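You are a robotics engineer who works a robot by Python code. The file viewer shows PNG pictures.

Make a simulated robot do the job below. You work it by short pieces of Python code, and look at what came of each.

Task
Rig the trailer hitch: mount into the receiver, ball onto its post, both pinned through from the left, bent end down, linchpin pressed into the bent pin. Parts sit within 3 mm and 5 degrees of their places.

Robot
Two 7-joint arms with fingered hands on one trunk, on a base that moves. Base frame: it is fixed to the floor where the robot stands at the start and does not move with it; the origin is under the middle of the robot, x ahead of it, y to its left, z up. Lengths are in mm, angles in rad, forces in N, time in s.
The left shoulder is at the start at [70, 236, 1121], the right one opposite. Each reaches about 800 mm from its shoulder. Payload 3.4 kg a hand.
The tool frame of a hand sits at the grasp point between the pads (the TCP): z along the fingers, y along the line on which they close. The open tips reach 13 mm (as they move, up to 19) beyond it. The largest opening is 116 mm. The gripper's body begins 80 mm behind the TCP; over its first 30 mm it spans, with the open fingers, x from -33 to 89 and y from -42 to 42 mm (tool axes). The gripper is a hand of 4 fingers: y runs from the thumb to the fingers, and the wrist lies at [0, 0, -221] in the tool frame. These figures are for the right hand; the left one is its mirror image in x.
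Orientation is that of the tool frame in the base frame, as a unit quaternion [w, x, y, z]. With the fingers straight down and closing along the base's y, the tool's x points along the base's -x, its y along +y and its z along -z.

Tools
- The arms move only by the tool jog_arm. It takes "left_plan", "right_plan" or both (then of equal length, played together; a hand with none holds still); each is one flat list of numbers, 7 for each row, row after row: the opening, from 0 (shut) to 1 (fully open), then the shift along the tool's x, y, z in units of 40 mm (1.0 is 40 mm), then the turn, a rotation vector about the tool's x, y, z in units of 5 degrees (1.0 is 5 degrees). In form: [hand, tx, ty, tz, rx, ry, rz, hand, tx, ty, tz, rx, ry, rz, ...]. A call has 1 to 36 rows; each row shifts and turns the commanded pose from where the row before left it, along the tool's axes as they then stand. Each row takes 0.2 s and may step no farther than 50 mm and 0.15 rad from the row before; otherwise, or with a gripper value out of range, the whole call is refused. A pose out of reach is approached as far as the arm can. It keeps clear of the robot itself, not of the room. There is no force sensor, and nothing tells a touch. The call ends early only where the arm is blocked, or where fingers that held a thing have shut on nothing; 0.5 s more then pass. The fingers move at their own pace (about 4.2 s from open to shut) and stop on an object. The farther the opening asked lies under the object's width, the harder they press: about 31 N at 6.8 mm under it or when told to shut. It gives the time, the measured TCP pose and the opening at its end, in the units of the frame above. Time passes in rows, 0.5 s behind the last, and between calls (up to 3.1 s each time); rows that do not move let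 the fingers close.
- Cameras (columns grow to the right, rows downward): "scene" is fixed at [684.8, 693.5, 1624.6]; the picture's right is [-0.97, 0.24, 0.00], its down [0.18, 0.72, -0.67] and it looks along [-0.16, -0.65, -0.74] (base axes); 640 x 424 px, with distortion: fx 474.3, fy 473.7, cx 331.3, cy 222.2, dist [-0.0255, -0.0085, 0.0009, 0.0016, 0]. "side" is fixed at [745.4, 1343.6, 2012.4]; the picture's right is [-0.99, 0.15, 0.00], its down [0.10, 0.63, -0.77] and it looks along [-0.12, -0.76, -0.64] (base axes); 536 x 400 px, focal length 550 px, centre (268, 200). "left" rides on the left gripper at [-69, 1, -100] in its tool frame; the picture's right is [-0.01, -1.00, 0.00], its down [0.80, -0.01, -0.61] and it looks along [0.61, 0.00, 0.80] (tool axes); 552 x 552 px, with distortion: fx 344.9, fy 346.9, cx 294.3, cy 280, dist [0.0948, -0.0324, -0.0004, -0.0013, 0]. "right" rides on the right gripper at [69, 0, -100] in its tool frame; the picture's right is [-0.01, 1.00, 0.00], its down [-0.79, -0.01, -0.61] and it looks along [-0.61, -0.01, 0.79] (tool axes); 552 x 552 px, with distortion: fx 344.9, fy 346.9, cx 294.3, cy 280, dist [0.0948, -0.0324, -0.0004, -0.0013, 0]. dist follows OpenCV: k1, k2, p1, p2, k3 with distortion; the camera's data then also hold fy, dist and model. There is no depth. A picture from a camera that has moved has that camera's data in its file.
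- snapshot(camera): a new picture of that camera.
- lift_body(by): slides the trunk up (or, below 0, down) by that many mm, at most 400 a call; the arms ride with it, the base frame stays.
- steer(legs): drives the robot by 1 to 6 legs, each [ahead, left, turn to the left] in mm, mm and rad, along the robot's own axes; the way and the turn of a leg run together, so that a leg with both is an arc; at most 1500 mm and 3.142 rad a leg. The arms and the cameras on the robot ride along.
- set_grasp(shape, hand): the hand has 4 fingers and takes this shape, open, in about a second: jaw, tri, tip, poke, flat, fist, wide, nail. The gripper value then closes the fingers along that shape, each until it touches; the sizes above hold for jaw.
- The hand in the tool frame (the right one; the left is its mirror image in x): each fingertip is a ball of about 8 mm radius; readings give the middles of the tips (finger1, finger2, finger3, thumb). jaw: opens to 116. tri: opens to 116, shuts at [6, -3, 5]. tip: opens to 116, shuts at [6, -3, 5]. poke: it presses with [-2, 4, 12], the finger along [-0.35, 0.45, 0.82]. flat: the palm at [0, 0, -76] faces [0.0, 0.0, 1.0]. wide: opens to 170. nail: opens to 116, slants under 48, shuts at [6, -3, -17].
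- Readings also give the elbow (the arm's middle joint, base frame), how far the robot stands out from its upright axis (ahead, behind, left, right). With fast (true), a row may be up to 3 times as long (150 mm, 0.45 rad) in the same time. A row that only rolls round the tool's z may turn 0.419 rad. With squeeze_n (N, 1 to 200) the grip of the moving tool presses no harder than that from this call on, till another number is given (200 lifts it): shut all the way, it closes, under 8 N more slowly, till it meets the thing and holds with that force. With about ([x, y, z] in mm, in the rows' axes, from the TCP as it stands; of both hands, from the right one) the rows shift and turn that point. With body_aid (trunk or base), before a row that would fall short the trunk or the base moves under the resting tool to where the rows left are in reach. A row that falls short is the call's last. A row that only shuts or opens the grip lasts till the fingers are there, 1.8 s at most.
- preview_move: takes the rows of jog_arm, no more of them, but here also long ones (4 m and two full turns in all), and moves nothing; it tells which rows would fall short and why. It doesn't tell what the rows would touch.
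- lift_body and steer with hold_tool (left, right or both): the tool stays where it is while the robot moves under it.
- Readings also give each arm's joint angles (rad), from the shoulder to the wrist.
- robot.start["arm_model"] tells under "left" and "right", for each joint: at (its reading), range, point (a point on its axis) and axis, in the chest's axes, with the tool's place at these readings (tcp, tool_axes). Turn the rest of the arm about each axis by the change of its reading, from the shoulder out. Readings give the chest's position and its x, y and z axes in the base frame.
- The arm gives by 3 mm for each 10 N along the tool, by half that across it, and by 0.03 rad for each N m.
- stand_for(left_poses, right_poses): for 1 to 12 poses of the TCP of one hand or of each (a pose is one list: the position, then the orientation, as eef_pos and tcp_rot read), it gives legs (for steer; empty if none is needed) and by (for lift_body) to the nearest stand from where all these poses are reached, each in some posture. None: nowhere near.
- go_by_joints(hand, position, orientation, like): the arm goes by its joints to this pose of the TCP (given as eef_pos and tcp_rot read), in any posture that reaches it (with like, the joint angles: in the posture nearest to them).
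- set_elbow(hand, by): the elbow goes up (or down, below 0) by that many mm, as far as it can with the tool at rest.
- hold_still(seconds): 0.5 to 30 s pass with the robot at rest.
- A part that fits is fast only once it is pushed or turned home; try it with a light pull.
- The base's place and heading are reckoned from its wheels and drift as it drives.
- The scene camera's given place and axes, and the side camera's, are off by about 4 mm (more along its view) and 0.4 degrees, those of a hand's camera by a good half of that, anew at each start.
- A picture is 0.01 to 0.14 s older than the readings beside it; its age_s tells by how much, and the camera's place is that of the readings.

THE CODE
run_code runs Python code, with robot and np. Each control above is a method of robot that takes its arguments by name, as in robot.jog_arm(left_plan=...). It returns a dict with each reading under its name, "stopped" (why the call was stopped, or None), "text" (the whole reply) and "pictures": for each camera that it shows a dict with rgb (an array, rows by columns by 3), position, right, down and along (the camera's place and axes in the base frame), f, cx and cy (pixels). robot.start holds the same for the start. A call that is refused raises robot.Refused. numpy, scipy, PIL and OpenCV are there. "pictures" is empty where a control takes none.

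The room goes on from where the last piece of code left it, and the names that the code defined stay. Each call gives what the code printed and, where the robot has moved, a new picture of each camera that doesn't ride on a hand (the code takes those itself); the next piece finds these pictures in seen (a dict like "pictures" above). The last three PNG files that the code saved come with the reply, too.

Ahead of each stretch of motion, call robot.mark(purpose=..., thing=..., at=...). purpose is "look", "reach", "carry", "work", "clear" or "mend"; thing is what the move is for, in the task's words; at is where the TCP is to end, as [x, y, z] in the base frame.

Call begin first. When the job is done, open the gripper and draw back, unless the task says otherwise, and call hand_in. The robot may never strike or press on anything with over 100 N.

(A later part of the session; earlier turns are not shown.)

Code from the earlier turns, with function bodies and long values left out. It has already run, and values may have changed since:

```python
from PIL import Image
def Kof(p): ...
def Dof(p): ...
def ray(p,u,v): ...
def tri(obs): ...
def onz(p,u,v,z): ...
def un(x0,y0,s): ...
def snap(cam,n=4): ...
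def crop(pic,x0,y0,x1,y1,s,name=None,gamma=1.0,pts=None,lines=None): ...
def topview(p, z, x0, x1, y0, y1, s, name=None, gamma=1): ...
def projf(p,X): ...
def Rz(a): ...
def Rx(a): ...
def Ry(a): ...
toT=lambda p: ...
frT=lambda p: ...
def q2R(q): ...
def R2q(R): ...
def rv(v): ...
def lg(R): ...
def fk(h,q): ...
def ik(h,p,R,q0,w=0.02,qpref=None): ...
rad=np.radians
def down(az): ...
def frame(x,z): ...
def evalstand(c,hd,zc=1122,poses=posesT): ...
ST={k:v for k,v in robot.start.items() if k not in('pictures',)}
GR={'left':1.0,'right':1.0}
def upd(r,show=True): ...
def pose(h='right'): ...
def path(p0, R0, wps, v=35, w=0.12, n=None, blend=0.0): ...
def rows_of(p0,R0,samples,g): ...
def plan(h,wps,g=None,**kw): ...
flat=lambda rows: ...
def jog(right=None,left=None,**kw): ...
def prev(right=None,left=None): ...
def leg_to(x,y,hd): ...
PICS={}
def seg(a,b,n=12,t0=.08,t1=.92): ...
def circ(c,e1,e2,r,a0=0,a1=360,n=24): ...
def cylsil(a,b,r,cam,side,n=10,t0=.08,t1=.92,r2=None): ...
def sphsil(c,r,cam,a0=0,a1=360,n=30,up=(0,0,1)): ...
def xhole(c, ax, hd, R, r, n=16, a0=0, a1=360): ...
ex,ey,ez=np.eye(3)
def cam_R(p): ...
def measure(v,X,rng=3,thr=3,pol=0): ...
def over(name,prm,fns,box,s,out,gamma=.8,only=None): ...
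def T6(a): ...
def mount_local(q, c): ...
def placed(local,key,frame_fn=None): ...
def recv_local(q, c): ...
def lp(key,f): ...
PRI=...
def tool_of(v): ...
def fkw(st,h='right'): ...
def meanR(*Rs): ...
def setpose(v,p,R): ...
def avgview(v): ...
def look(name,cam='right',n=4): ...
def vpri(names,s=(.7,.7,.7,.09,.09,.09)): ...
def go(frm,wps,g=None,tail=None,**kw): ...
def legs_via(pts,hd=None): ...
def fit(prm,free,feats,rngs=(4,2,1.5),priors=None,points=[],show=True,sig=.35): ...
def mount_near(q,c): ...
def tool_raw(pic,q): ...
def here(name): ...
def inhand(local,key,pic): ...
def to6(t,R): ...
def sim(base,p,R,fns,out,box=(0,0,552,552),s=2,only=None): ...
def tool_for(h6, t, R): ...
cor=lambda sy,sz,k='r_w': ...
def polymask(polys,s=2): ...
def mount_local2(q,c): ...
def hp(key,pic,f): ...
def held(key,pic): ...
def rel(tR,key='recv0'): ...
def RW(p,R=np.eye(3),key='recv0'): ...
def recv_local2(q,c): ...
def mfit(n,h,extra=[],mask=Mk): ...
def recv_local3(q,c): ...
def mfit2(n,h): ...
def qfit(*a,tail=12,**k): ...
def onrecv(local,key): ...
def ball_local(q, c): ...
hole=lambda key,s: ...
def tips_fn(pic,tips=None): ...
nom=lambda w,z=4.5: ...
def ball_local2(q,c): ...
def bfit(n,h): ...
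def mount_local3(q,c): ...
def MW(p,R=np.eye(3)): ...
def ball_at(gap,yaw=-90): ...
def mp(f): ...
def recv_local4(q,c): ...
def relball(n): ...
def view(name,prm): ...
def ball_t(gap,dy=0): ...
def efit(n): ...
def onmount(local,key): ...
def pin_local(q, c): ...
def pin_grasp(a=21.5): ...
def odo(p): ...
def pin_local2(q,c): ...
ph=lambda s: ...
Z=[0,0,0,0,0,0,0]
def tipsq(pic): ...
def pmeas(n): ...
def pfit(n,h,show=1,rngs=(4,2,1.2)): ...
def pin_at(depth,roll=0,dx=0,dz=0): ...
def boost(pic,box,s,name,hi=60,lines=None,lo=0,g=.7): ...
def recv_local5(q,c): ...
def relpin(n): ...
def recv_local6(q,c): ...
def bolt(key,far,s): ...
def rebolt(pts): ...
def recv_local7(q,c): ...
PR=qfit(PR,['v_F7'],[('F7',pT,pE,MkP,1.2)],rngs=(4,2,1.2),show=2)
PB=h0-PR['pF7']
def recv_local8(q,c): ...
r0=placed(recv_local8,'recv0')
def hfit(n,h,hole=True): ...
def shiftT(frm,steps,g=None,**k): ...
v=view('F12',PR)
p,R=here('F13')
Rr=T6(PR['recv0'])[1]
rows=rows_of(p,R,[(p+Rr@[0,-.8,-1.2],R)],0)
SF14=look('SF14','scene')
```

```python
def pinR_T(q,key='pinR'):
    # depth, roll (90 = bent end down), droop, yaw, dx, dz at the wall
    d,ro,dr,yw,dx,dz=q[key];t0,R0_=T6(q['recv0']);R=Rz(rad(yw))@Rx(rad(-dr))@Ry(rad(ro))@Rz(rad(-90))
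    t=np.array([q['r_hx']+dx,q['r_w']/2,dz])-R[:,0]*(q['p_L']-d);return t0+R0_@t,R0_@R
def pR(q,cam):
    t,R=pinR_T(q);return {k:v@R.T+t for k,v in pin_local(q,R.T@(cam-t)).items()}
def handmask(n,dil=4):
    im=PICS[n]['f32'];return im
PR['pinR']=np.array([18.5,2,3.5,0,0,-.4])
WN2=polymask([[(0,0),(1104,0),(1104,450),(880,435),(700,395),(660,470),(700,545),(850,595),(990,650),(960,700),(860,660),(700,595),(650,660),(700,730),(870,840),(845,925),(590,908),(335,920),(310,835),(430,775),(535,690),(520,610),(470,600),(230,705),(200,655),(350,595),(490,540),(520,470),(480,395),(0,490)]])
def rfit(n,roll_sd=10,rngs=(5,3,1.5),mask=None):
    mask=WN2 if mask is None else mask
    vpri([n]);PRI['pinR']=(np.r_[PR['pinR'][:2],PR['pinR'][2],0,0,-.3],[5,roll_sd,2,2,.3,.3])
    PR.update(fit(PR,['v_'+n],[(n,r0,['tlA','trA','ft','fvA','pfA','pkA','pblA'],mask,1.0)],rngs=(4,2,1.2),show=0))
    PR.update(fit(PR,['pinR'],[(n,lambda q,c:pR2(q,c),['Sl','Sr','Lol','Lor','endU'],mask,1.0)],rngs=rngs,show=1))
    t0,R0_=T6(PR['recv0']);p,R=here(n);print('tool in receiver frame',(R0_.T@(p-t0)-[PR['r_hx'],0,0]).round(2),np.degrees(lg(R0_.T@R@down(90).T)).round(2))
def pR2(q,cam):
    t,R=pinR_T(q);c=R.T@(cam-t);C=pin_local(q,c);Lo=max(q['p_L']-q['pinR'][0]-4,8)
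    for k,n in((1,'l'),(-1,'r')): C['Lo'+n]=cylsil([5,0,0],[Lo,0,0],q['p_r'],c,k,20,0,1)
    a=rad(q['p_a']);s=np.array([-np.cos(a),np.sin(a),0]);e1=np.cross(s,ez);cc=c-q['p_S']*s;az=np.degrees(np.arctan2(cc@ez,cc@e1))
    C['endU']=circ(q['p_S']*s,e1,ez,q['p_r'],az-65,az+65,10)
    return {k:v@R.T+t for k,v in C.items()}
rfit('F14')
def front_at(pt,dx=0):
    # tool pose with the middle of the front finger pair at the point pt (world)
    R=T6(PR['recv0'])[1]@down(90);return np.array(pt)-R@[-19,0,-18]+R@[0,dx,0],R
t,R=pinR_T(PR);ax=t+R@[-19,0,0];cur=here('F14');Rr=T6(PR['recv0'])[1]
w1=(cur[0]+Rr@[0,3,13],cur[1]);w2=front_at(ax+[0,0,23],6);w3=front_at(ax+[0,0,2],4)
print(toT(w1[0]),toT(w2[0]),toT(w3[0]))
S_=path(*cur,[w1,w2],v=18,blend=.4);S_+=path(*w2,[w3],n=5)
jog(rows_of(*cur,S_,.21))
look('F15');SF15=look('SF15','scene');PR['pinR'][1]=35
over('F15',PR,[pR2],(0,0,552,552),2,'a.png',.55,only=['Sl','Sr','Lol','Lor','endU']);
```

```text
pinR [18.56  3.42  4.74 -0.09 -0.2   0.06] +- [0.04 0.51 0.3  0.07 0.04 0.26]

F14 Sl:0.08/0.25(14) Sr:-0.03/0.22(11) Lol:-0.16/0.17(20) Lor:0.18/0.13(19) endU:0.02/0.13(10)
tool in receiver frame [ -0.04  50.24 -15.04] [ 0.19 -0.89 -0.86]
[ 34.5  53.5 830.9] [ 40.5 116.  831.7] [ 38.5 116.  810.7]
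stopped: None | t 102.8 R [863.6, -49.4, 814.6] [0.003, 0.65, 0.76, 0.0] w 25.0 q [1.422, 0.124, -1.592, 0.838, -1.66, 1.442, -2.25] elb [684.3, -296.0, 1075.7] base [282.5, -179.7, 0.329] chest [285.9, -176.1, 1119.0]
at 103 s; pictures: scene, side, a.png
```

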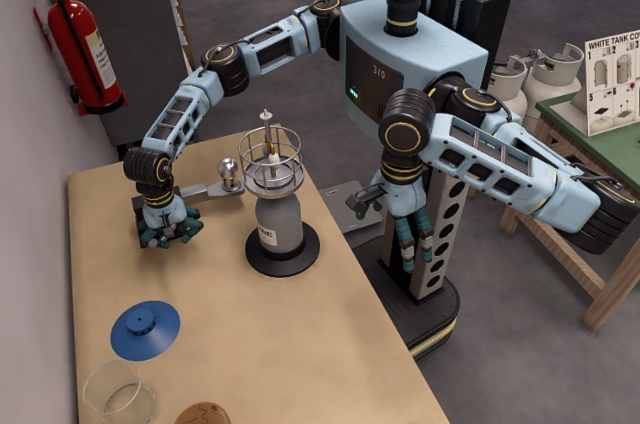

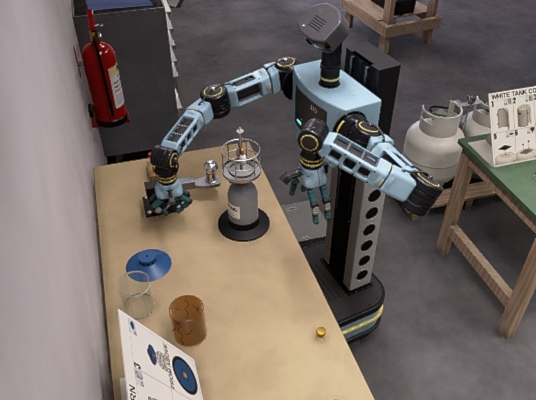

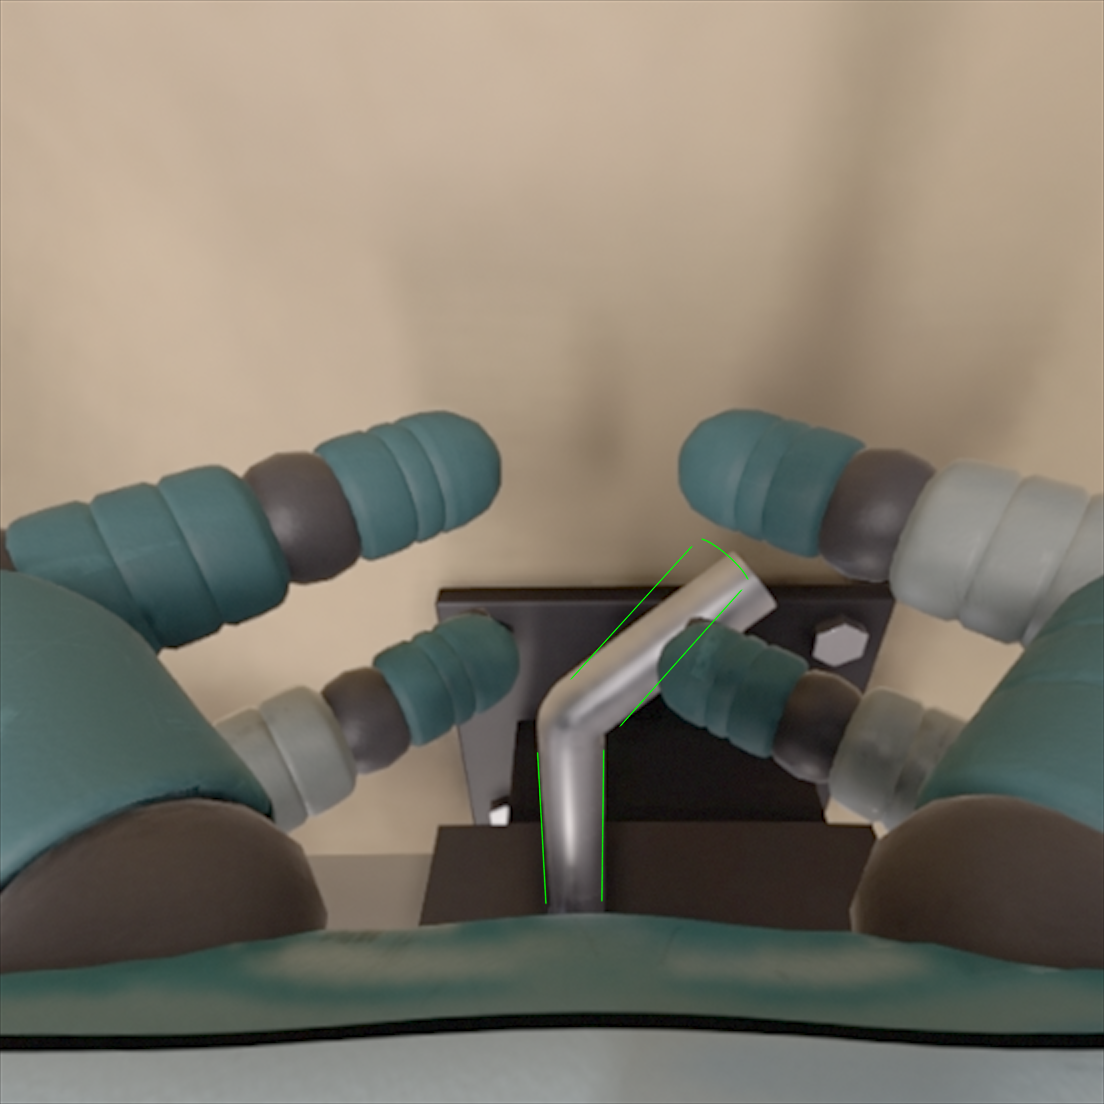

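```python
import inspect
print({k:np.round(PR[k],2) for k in PR if k.startswith('p_') or k.startswith('r_')})
Image.fromarray(PICS['F15']['rgb']).resize((1104,1104),Image.BICUBIC).save('a.png')
Image.fromarray(PICS['F14']['rgb']).resize((1104,1104),Image.BICUBIC).save('b.png')
```

```text
{'r_w': np.float64(41.82), 'r_L': np.float64(109.71), 'r_i': np.float64(33.0), 'r_hx': np.float64(34.99), 'r_hr': np.float64(6.73), 'r_p0': np.float64(-4.87), 'r_p1': np.float64(125.09), 'r_pw': np.float64(109.42), 'r_pz': np.float64(68.2), 'r_pt': np.float64(5.76), 'r_bi': np.float64(12.65), 'r_bz': np.float64(5.4), 'p_r': np.float64(6.31), 'p_L': np.float64(75.66), 'p_S': np.float64(43.38), 'p_a': np.float64(56.4), 'p_tl': np.int64(5), 'p_tr': np.float64(3.92), 'p_h': np.float64(13.52), 'p_hr': np.float64(2.4), 'r_bx': np.float64(15.07)}
at 103 s; pictures: a.png, b.png
```

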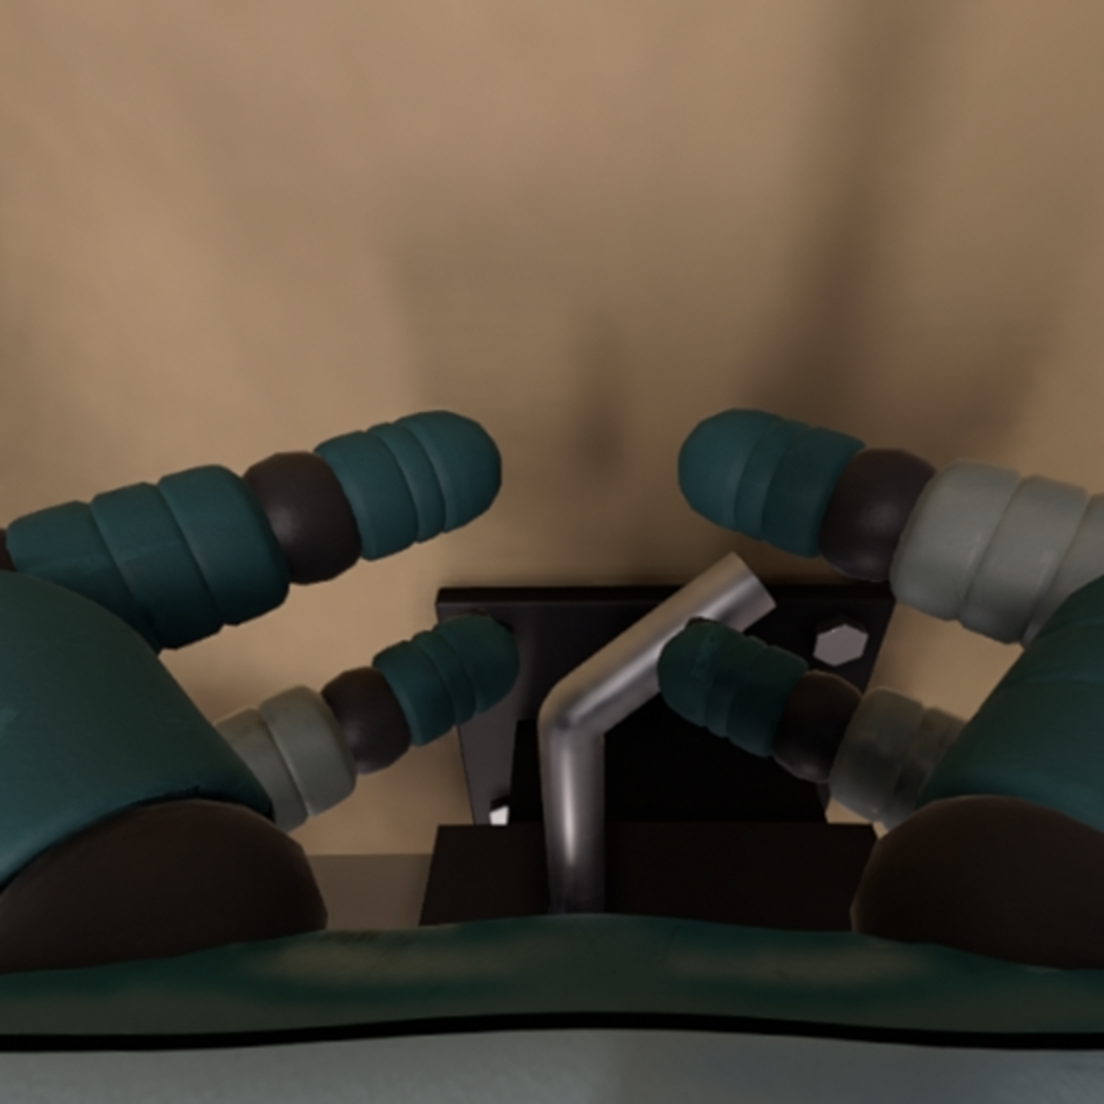

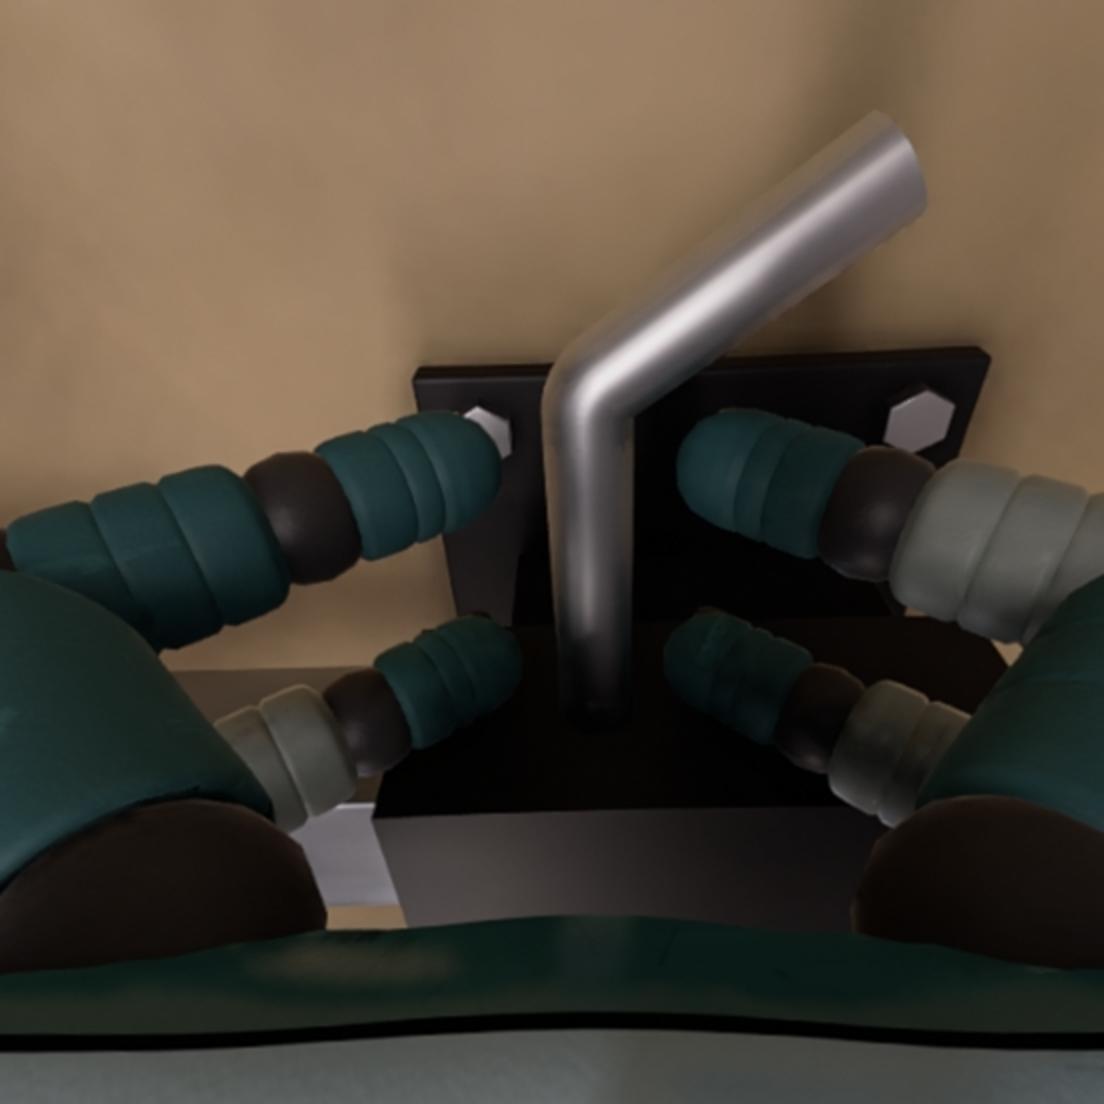

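```python
PR['pinR']=np.array([18.56,12,5.5,-0.09,-0.2,0.06])
vpri(['F15'])
over('F15',PR,[r0,pR2],(200,250,470,480),4,'a.png',gamma=.55)
print(toT(here('F15')[0]))
```

```text
[ 38.6 115.9 814.2]
at 103 s; pictures: a.png
```

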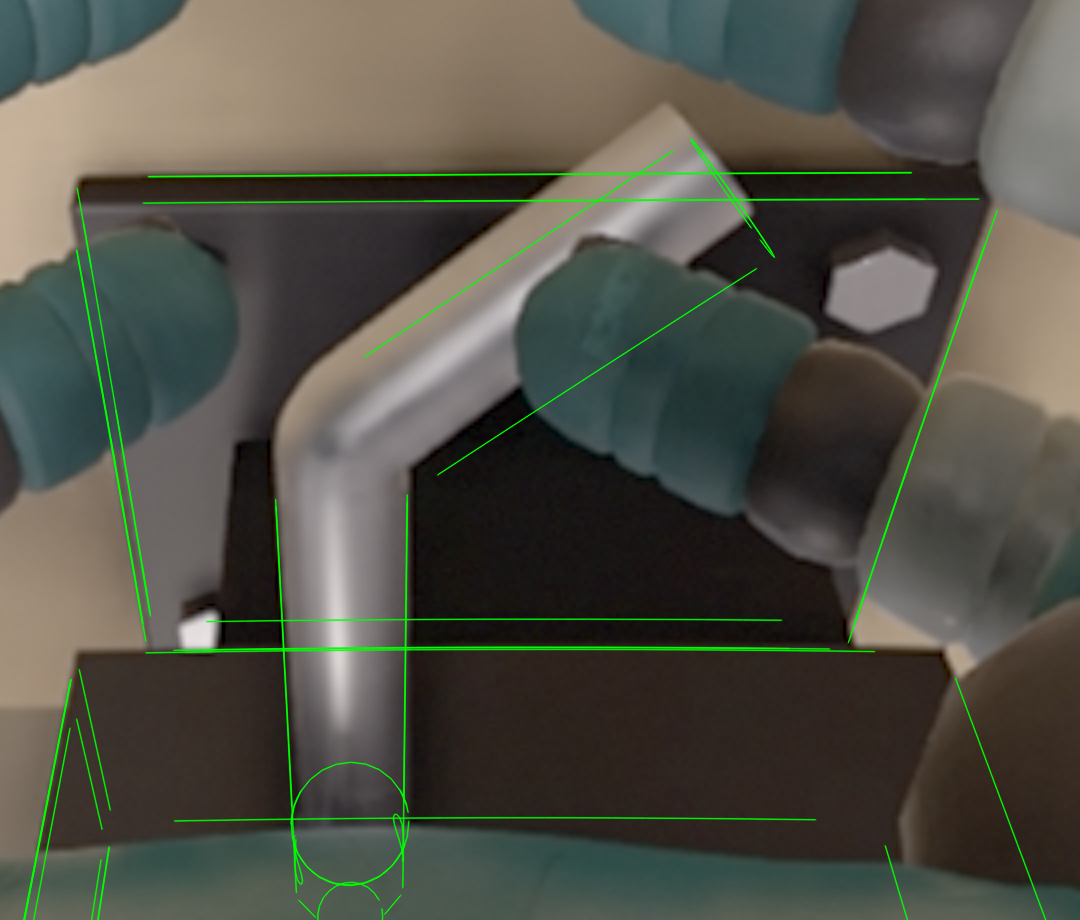

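```python
PR['pinR']=np.array([18.56,22,5.5,-0.09,-0.2,0.06])
n='F15'
PR.update(fit(PR,['v_'+n],[(n,r0,['pfA','pkA','pblA'],WN2,1.0)],rngs=(3,2,1.2),show=2))
PRI['pinR']=(np.r_[18.56,20,5,0,0,-.3],[1,10,2,2,.3,.3])
PR.update(fit(PR,['pinR'],[(n,lambda q,c:pR2(q,c),['Sl','Sr','Lol','Lor','endU'],WN2,1.0)],rngs=(5,3,1.5),show=1))
over('F15',PR,[r0,pR2],(200,250,470,480),4,'a.png',gamma=.55)
print(toT(here('F15')[0]))
```

```text
v_F15 [ 0.47  0.06  0.68 -0.01 -0.07 -0.07] +- [0.21 0.12 0.2  0.09 0.08 0.07]

F15 pfA:0.01/0.10(19) pkA:-0.01/0.04(10) pblA:0.01/0.16(21)
pinR [18.32 15.99  6.9   0.69  0.87 -0.58] +- [0.14 0.38 0.36 0.09 0.06 0.28]

F15 Sl:-0.35/0.18(5) Sr:0.16/0.19(14) Lol:0.06/0.19(20) Lor:0.07/0.25(20) endU:0.09/0.12(8)
[ 39.  115.9 814.9]
at 103 s; pictures: a.png
```

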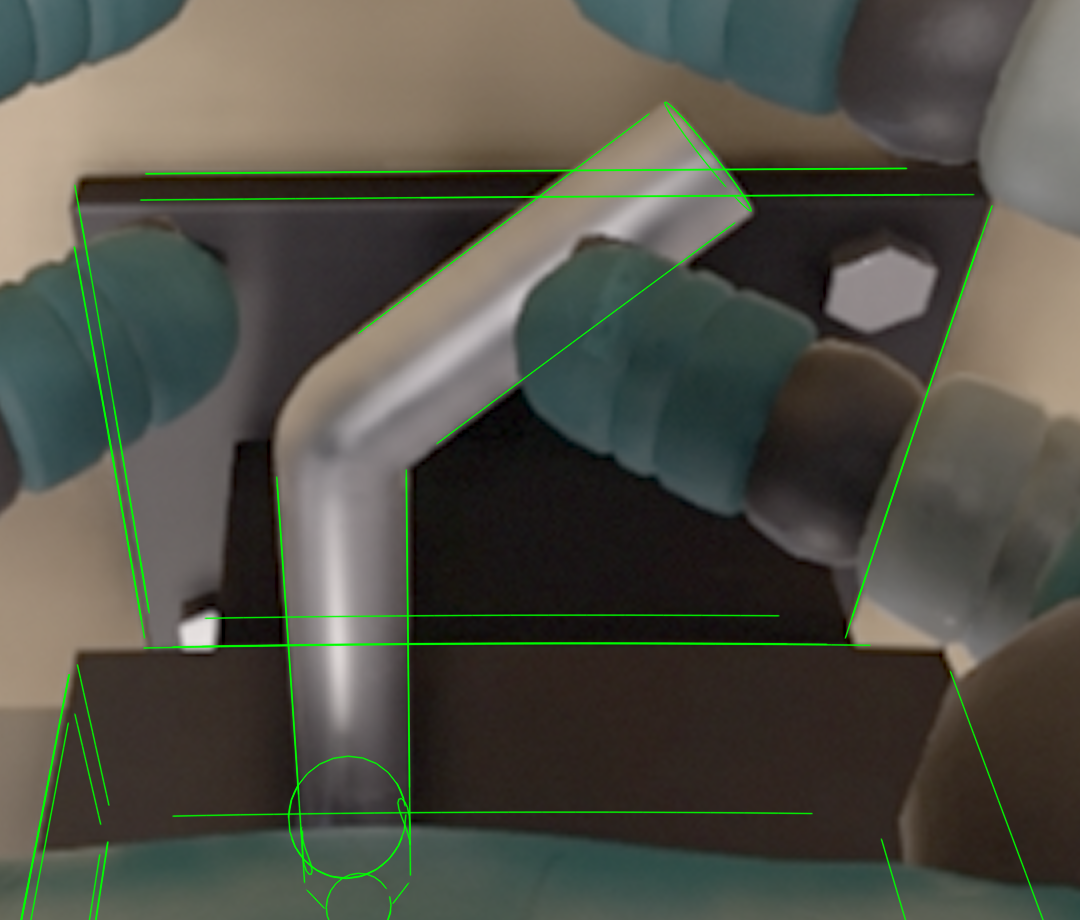

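```python
Rr=T6(PR['recv0'])[1];Rd=Rr@down(90)
cmd=(frT([38.8,116,810.9]),Rd)
tgt=front_at(frT([35,68.5,828.2]))
print(toT(tgt[0]))
robot.mark(purpose='reach',thing='bent pin',at=odo(tgt[0]))
sm=[(frT(p),Rd) for p in ([38.8,116,816],[38.5,112,821],[37,102,822],[35.5,92,820],[35,88,815])]+[tgt]
jog(rows_of(*cmd,sm,0.21))
look('F16')
PR['pinR']=np.array([18.4,16,5.5,0,0,-.3])
rfit('F16')
over('F16',PR,[r0,pR2],(180,150,470,480),3.5,'a.png',gamma=.55)
print(toT(here('F16')[0]),ST['right_fingertips'])
```

```text
[ 35.   87.5 810.2]
stopped: None | t 104.6 R [862.0, -79.1, 809.9] [-0.002, 0.651, 0.759, 0.0] w 24.9 q [1.415, 0.255, -1.593, 1.0, -1.662, 1.435, -2.217] elb [695.0, -334.8, 1075.0] base [282.5, -179.7, 0.329] chest [287.0, -177.4, 1119.2]
pinR [17.9  14.7   6.1   0.86  0.75 -0.29] +- [0.24 0.71 0.45 0.08 0.05 0.26]

F16 Sl:0.03/0.07(7) Sr:-0.03/0.07(6) Lol:-0.01/0.15(20) Lor:0.02/0.26(20) endU:none
tool in receiver frame [ -0.77  86.7  -22.37] [0.14 0.01 0.23]
[ 33.8  87.  810.6] [[18.7, 19.4, -17.4], [-18.8, 19.9, -18.1], [-18.8, -19.7, -17.6], [19.0, -19.3, -18.1]]
at 105 s; pictures: scene, side, a.png
```

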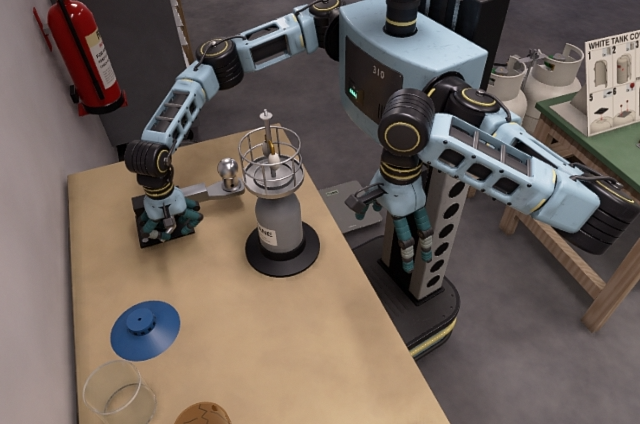

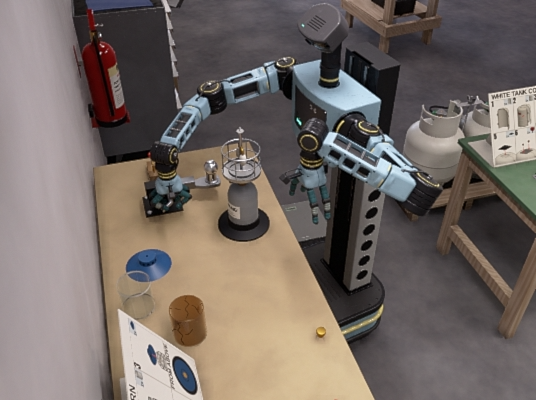

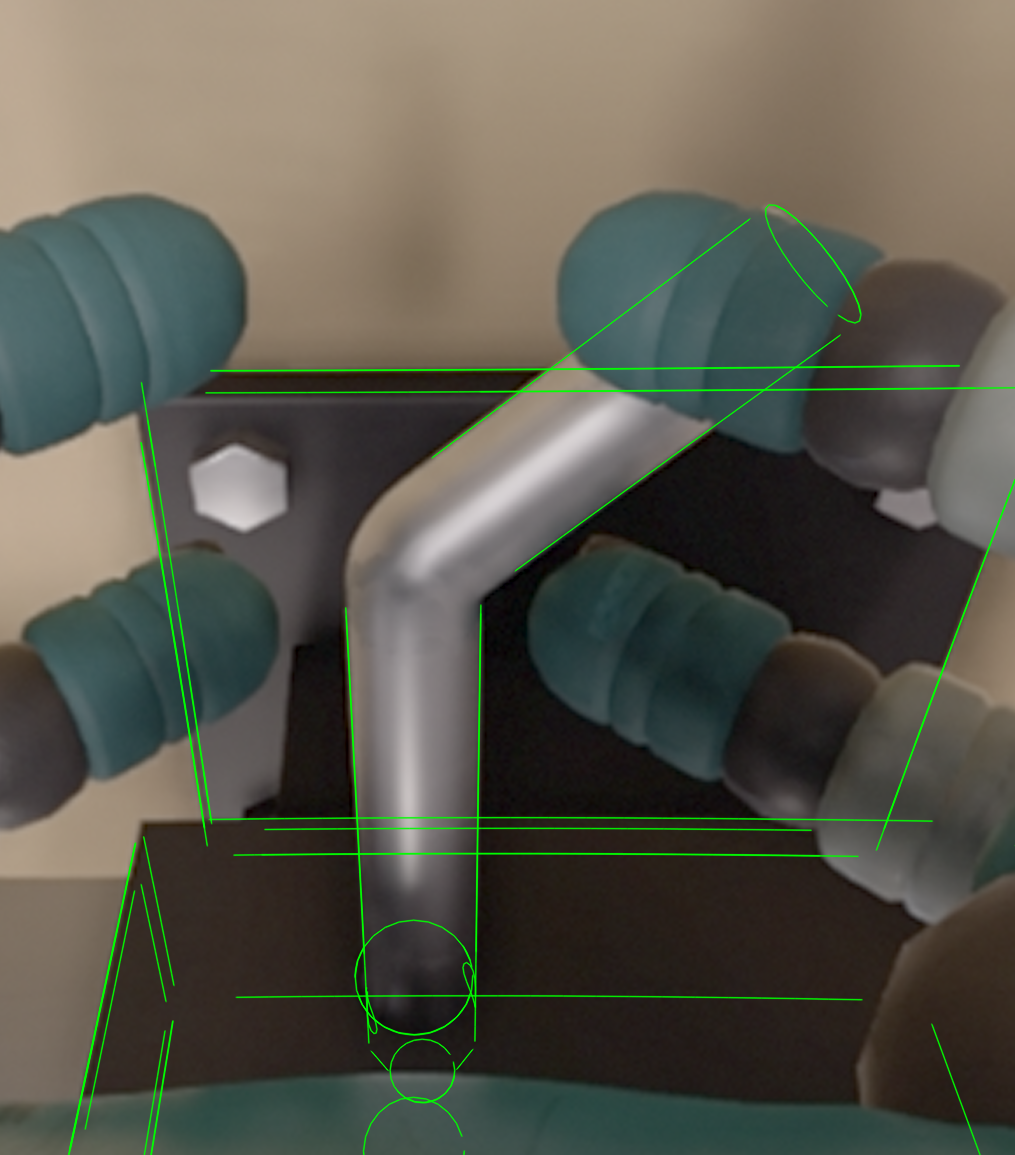

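```python
r=rows_of(*here('F16'),[(here('F16')[0]+Rr@[0.7,0.6,-0.9],here('F16')[1])],0.17)
jog(np.vstack([r,Z]),squeeze_n=18)
look('F17')
rfit('F17')
over('F17',PR,[r0,pR2],(180,150,470,480),3.5,'a.png',gamma=.55)
print(toT(here('F17')[0]),ST['right_fingertips'])
```

```text
stopped: None | t 106.3 R [863.8, -77.1, 809.3] [-0.003, 0.651, 0.759, 0.0] w 1.7 q [1.414, 0.25, -1.593, 0.99, -1.662, 1.431, -2.22] elb [694.4, -330.6, 1076.6] base [282.5, -179.7, 0.329] chest [287.2, -177.4, 1119.2]
pinR [17.3  16.13  5.45  0.66  0.74 -0.23] +- [0.27 0.63 0.48 0.1  0.05 0.26]

F17 Sl:-0.05/0.07(7) Sr:0.07/0.10(5) Lol:0.09/0.35(20) Lor:-0.05/0.35(20) endU:none
tool in receiver frame [  0.12  87.72 -23.93] [0.24 0.11 0.22]
[ 34.7  88.  809. ] [[18.9, 6.9, -18.3], [-18.2, 11.6, -17.0], [-19.1, -11.7, -16.8], [19.2, -5.4, -18.1]]
at 106 s; pictures: scene, side, a.png
```

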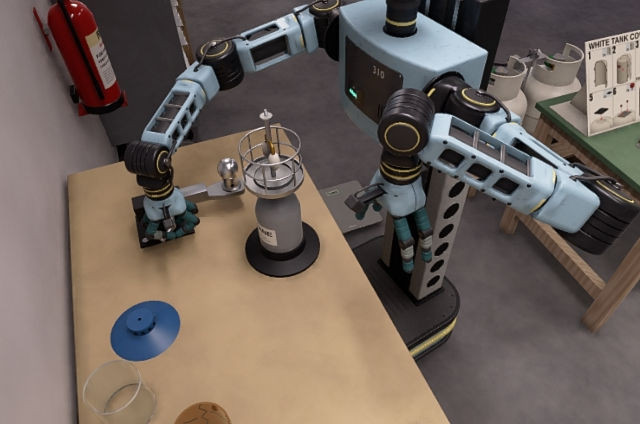

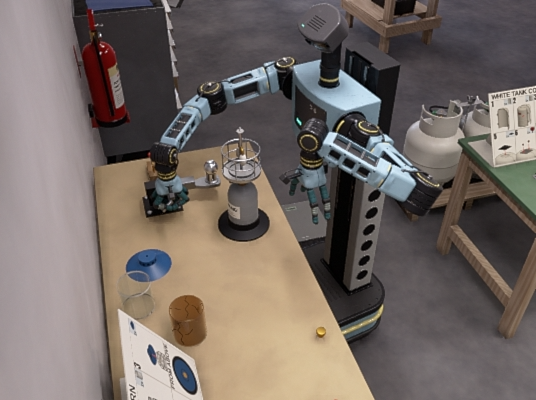

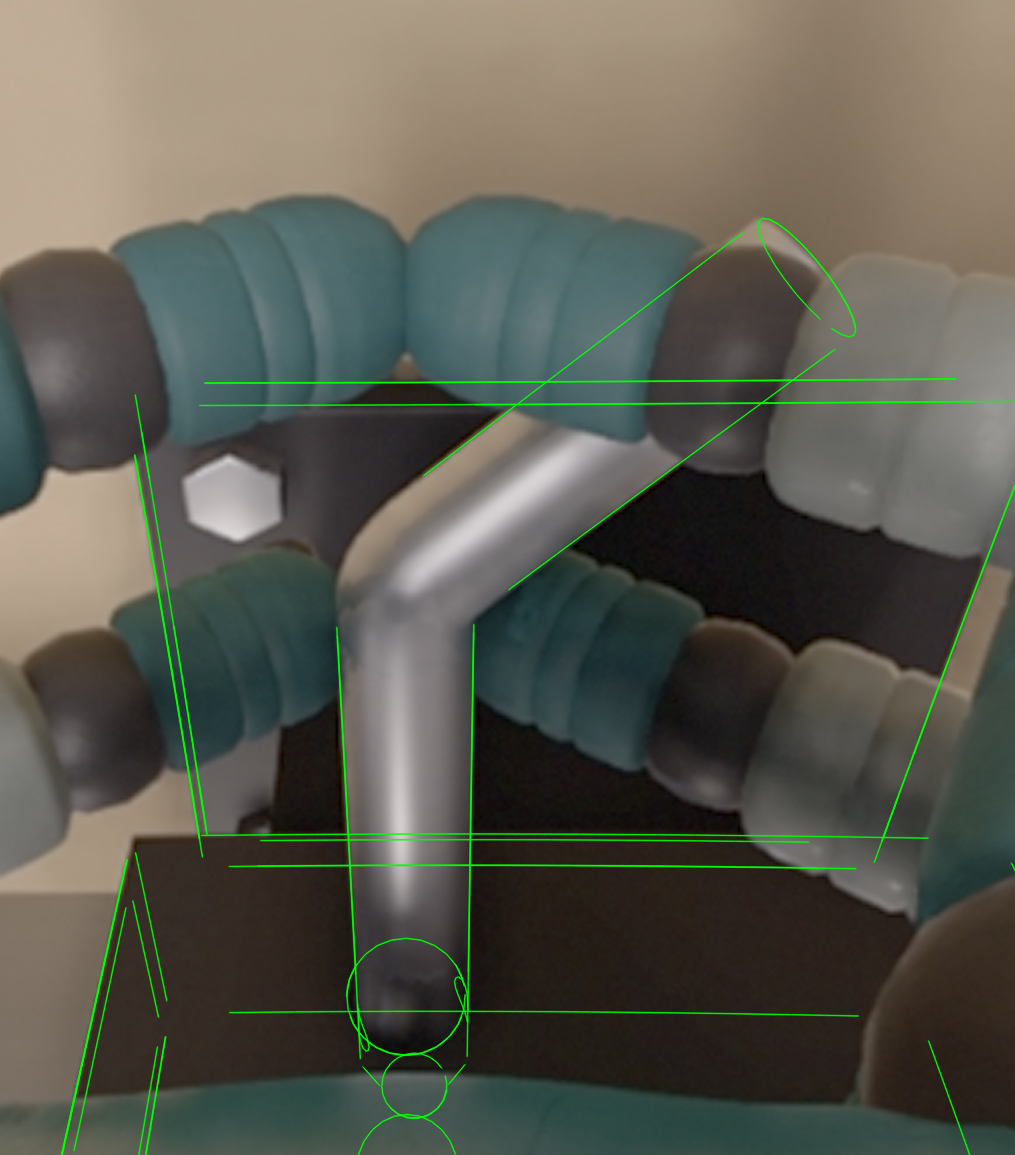

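```python
h=here('F17')
robot.mark(purpose='work',thing='bent pin',at=odo(h[0]+Rr@[0,-37,4.9]))
shiftT(h,[[0,0,2.5],[0,-1,4.9],[0,-5,5],[0,-10,5],[0,-14,5]],0)
look('F18')
PR['pinR']=np.array([31.5,16,0.5,0,0.3,-.2])
rfit('F18')
over('F18',PR,[r0,pR2],(180,100,490,480),3,'a.png',gamma=.55)
print(toT(here('F18')[0]),ST['right_fingertips'])
```

```text
stopped: None | t 107.6 R [864.4, -91.8, 814.7] [-0.002, 0.651, 0.759, 0.0] w 1.9 q [1.421, 0.302, -1.592, 1.044, -1.66, 1.44, -2.218] elb [695.2, -345.4, 1077.4] base [282.5, -179.7, 0.329] chest [287.2, -177.5, 1119.2]
pinR [31.74 25.5  -0.95 -0.47  0.52 -0.41] +- [0.34 0.67 0.63 0.14 0.06 0.27]

F18 Sl:-0.13/0.10(7) Sr:0.37/0.44(5) Lol:0.11/0.23(20) Lor:-0.16/0.27(12) endU:none
tool in receiver frame [  0.59  73.96 -18.56] [0.22 0.06 0.25]
[ 35.1  74.3 814.4] [[18.9, 6.9, -18.3], [-18.2, 11.6, -17.0], [-19.2, -12.8, -17.2], [19.3, -7.1, -18.3]]
at 108 s; pictures: scene, side, a.png
```

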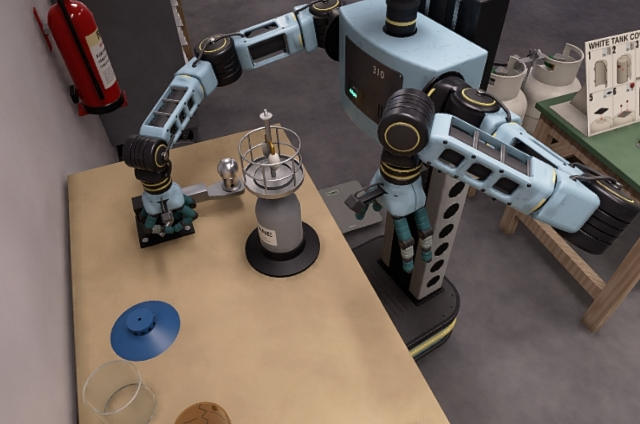

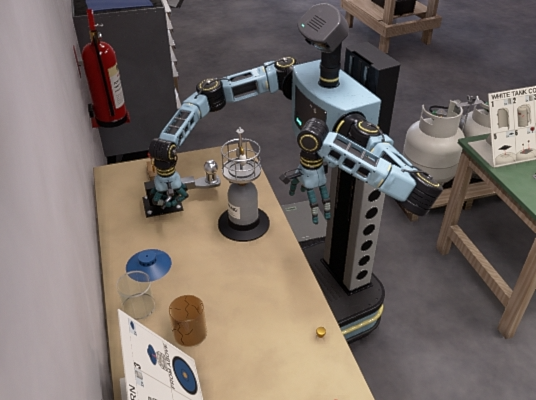

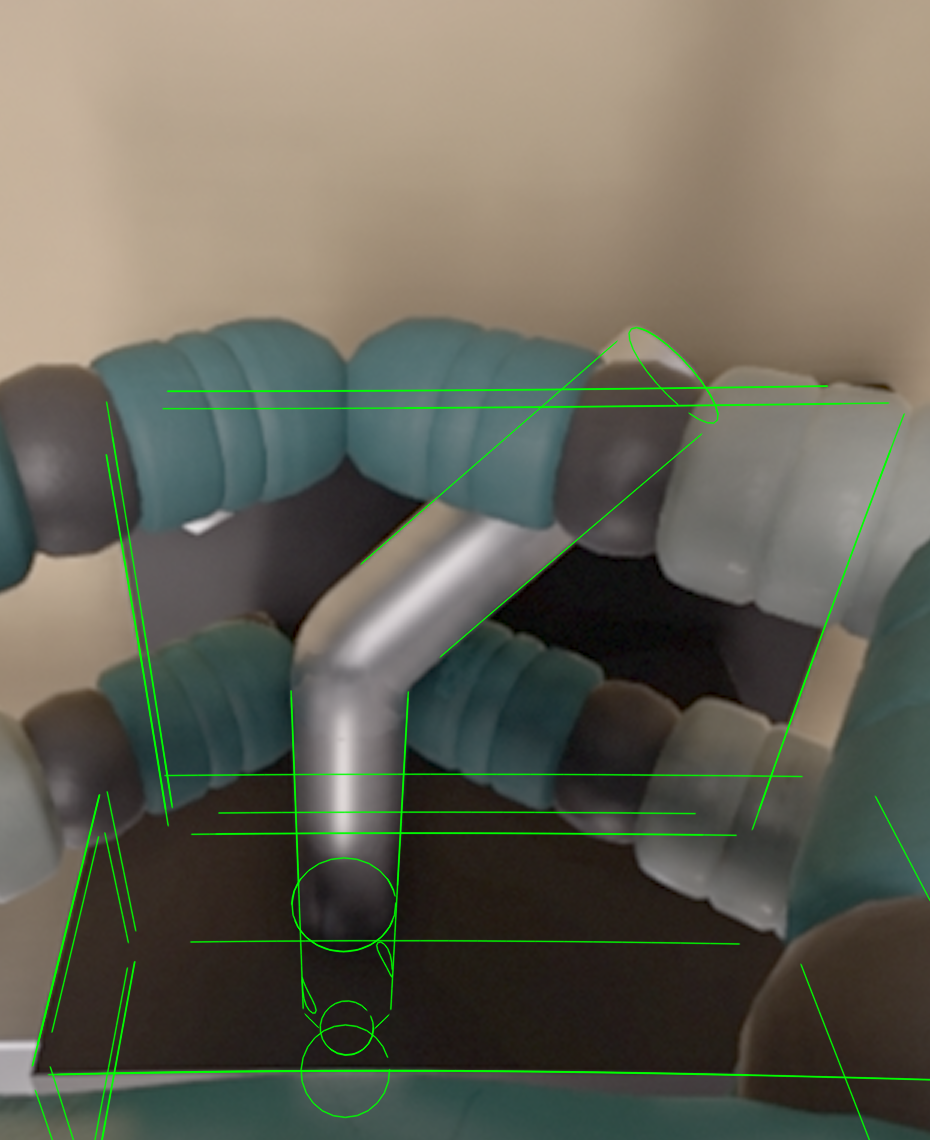

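```python
h=here('F18')
shiftT(h,[[0,-4,-.2],[0,-9,-.3],[0,-14,-.3],[0,-19,-.3],[0,-22,-.3]],0)
look('F19')
PR['pinR']=np.array([53.5,28,0,0,0.3,-.2])
vpri(['F19'])
over('F19',PR,[r0,pR2],(120,100,520,480),2.6,'a.png',gamma=.55)
print(toT(here('F19')[0]),ST['right_fingertips'])
```

```text
stopped: None | t 109.0 R [869.5, -112.3, 814.5] [-0.002, 0.651, 0.759, 0.0] w 1.9 q [1.421, 0.375, -1.592, 1.112, -1.66, 1.436, -2.225] elb [699.4, -366.3, 1079.6] base [282.5, -179.7, 0.329] chest [287.2, -177.6, 1119.2]
[ 35.1  52.3 813.7] [[18.9, 6.9, -18.3], [-18.2, 11.6, -17.0], [-19.2, -12.8, -17.2], [19.3, -7.1, -18.3]]
at 109 s; pictures: scene, side, a.png
```

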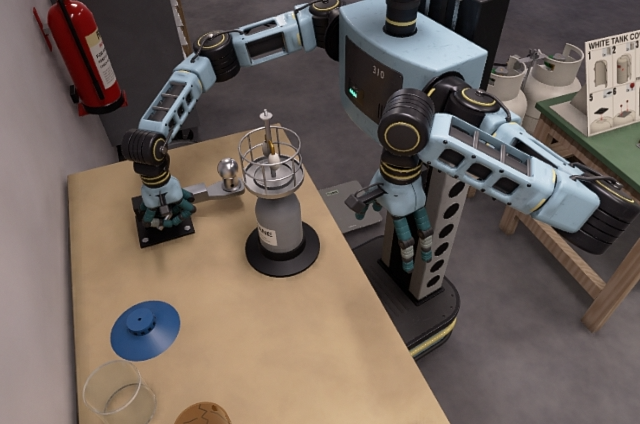

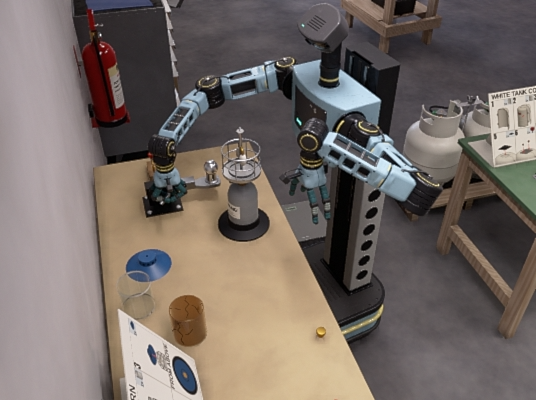

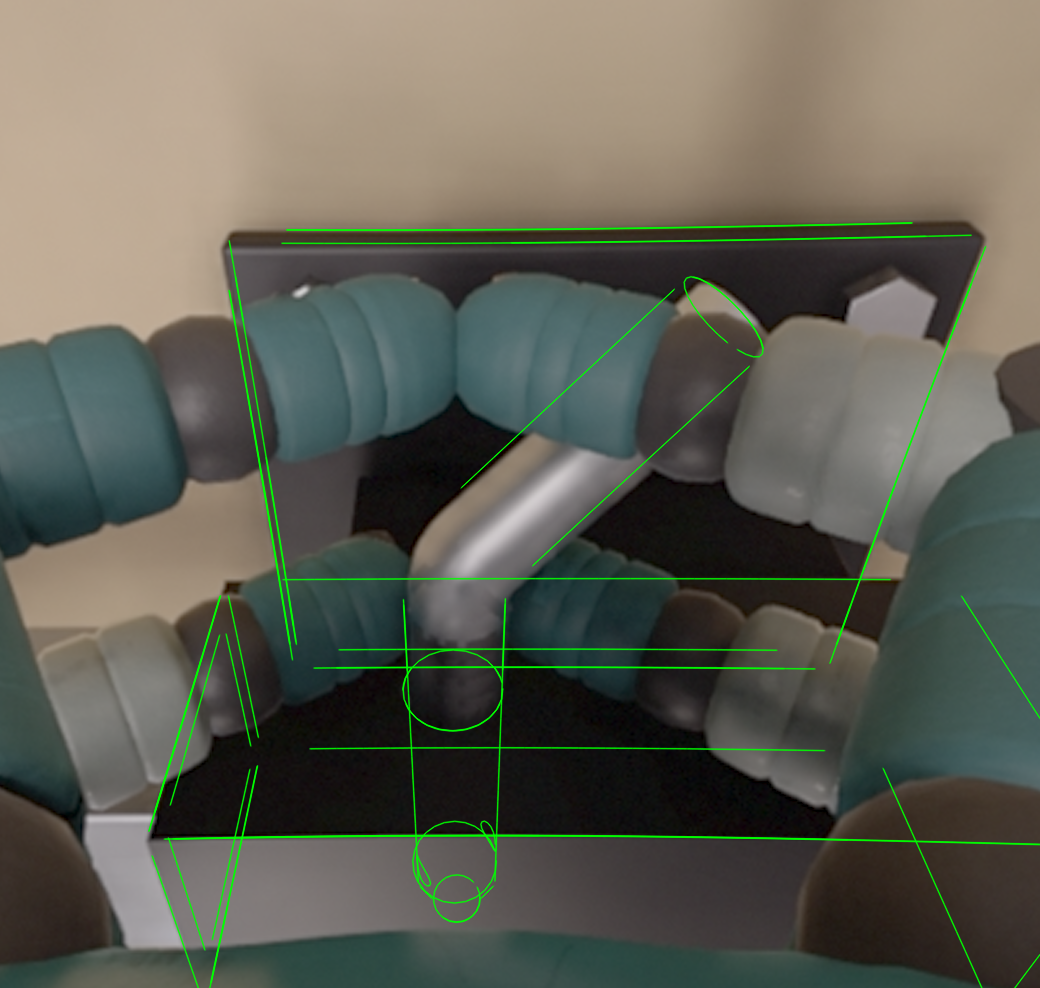

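```python
jog([[0.21,0,0,0,0,0,0]])
look('F20')
vpri(['F20'])
over('F20',PR,[r0,pR2],(120,100,520,480),2.6,'a.png',gamma=.55)
print(toT(here('F20')[0]),ST['right_fingertips'])
```

```text
stopped: None | t 109.9 R [869.7, -112.3, 814.8] [-0.002, 0.651, 0.759, 0.0] w 23.4 q [1.421, 0.375, -1.592, 1.11, -1.66, 1.438, -2.225] elb [699.4, -366.3, 1079.6] base [282.5, -179.7, 0.329] chest [287.1, -177.5, 1119.2]
[ 35.3  52.3 814.1] [[19.9, 20.3, -17.4], [-18.5, 20.1, -17.1], [-18.6, -19.4, -16.7], [19.1, -19.5, -17.1]]
at 110 s; pictures: scene, side, a.png
```

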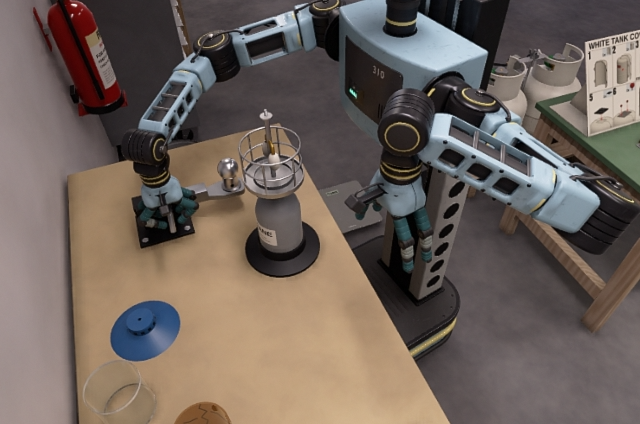

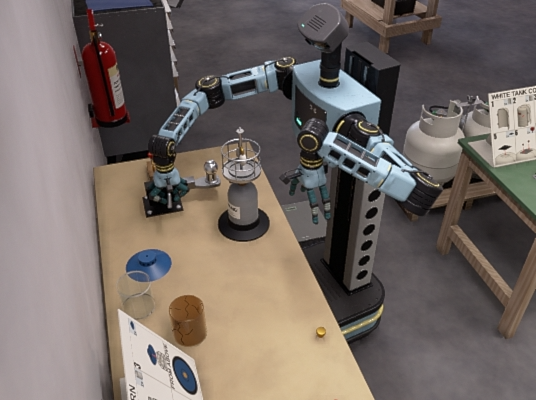

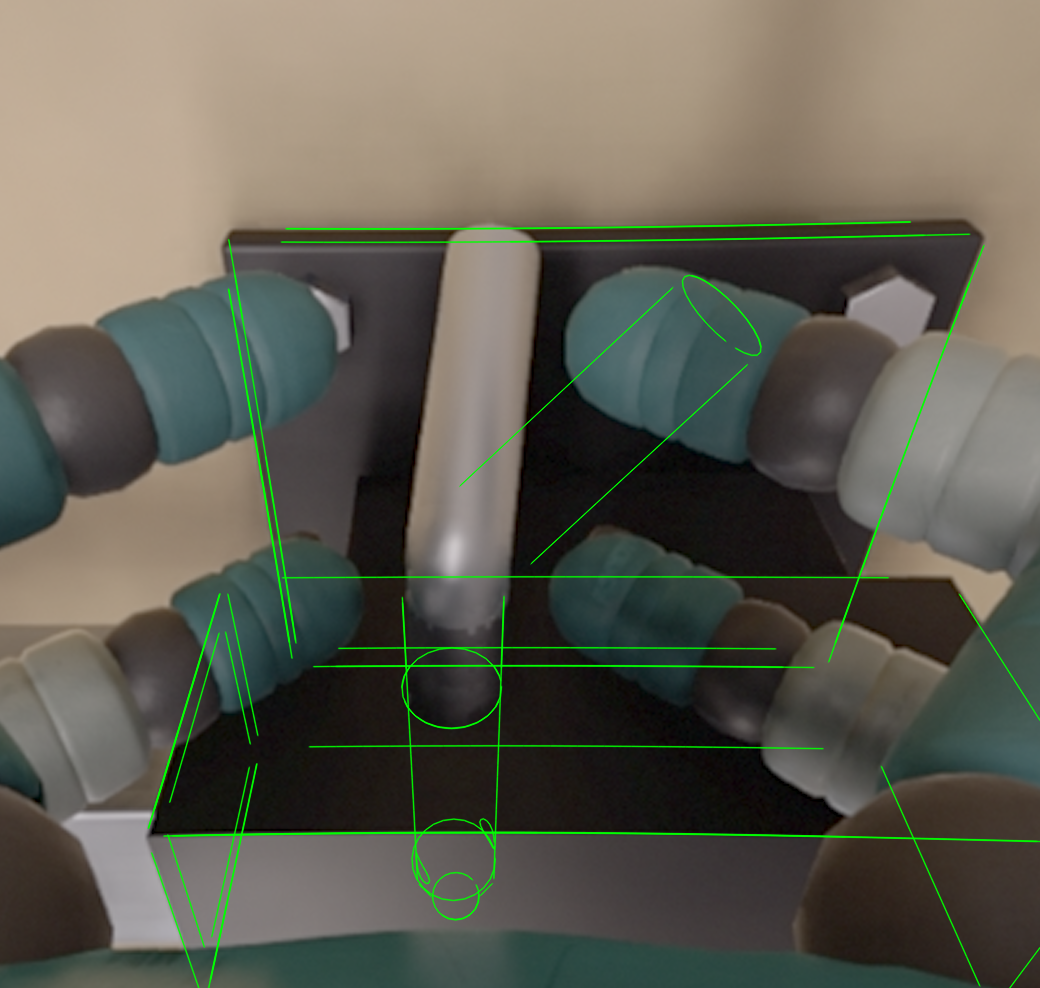

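```python
look('F21')
PR['pinR']=np.array([53.5,82,0.5,0,0.3,-.2])
def rfit2(n,cur=('trA','pfA','pkA','pblA'),mask=None,pc=('Sl','Sr','endU'),dsd=5):
    vpri([n]);PRI['pinR']=(np.r_[PR['pinR'][:2],0.4,0,0,-.35],[dsd,10,.4,.3,.3,.15])
    PR.update(fit(PR,['v_'+n],[(n,r0,list(cur),mask,1.0)],rngs=(3,2,1.2),show=2))
    PR.update(fit(PR,['pinR'],[(n,lambda q,c:pR2(q,c),list(pc),mask,1.0)],rngs=(5,3,1.5),show=1))
    t0,R0_=T6(PR['recv0']);p,R=here(n);print('tool in receiver frame',(R0_.T@(p-t0)-[PR['r_hx'],0,0]).round(2),np.degrees(lg(R0_.T@R@down(90).T)).round(2))
rfit2('F21',cur=('tlA','trA','ft','fvA','pfA','pkA','pblA'),mask=WN2)
over('F21',PR,[r0,pR2],(120,100,520,480),2.6,'a.png',gamma=.55)
Image.fromarray((WN2>0).astype(np.uint8)*255).save('b.png')
```

```text
v_F21 [ 0.16  0.08 -0.02 -0.09 -0.01 -0.11] +- [0.06 0.08 0.05 0.06 0.03 0.05]

F21 tlA:-0.03/0.20(29) trA:none ft:-0.00/0.04(6) fvA:-0.36/0.15(2) pfA:0.00/0.11(9) pkA:-0.11/0.21(10) pblA:0.08/0.28(29)
pinR [53.56 81.9   0.36 -0.3   0.76 -0.32] +- [0.12 0.24 0.35 0.28 0.12 0.14]

F21 Sl:-0.05/0.10(14) Sr:0.02/0.07(14) endU:0.00/0.18(10)
tool in receiver frame [  0.93  52.02 -18.88] [0.1  0.13 0.12]
at 110 s; pictures: a.png, b.png
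```

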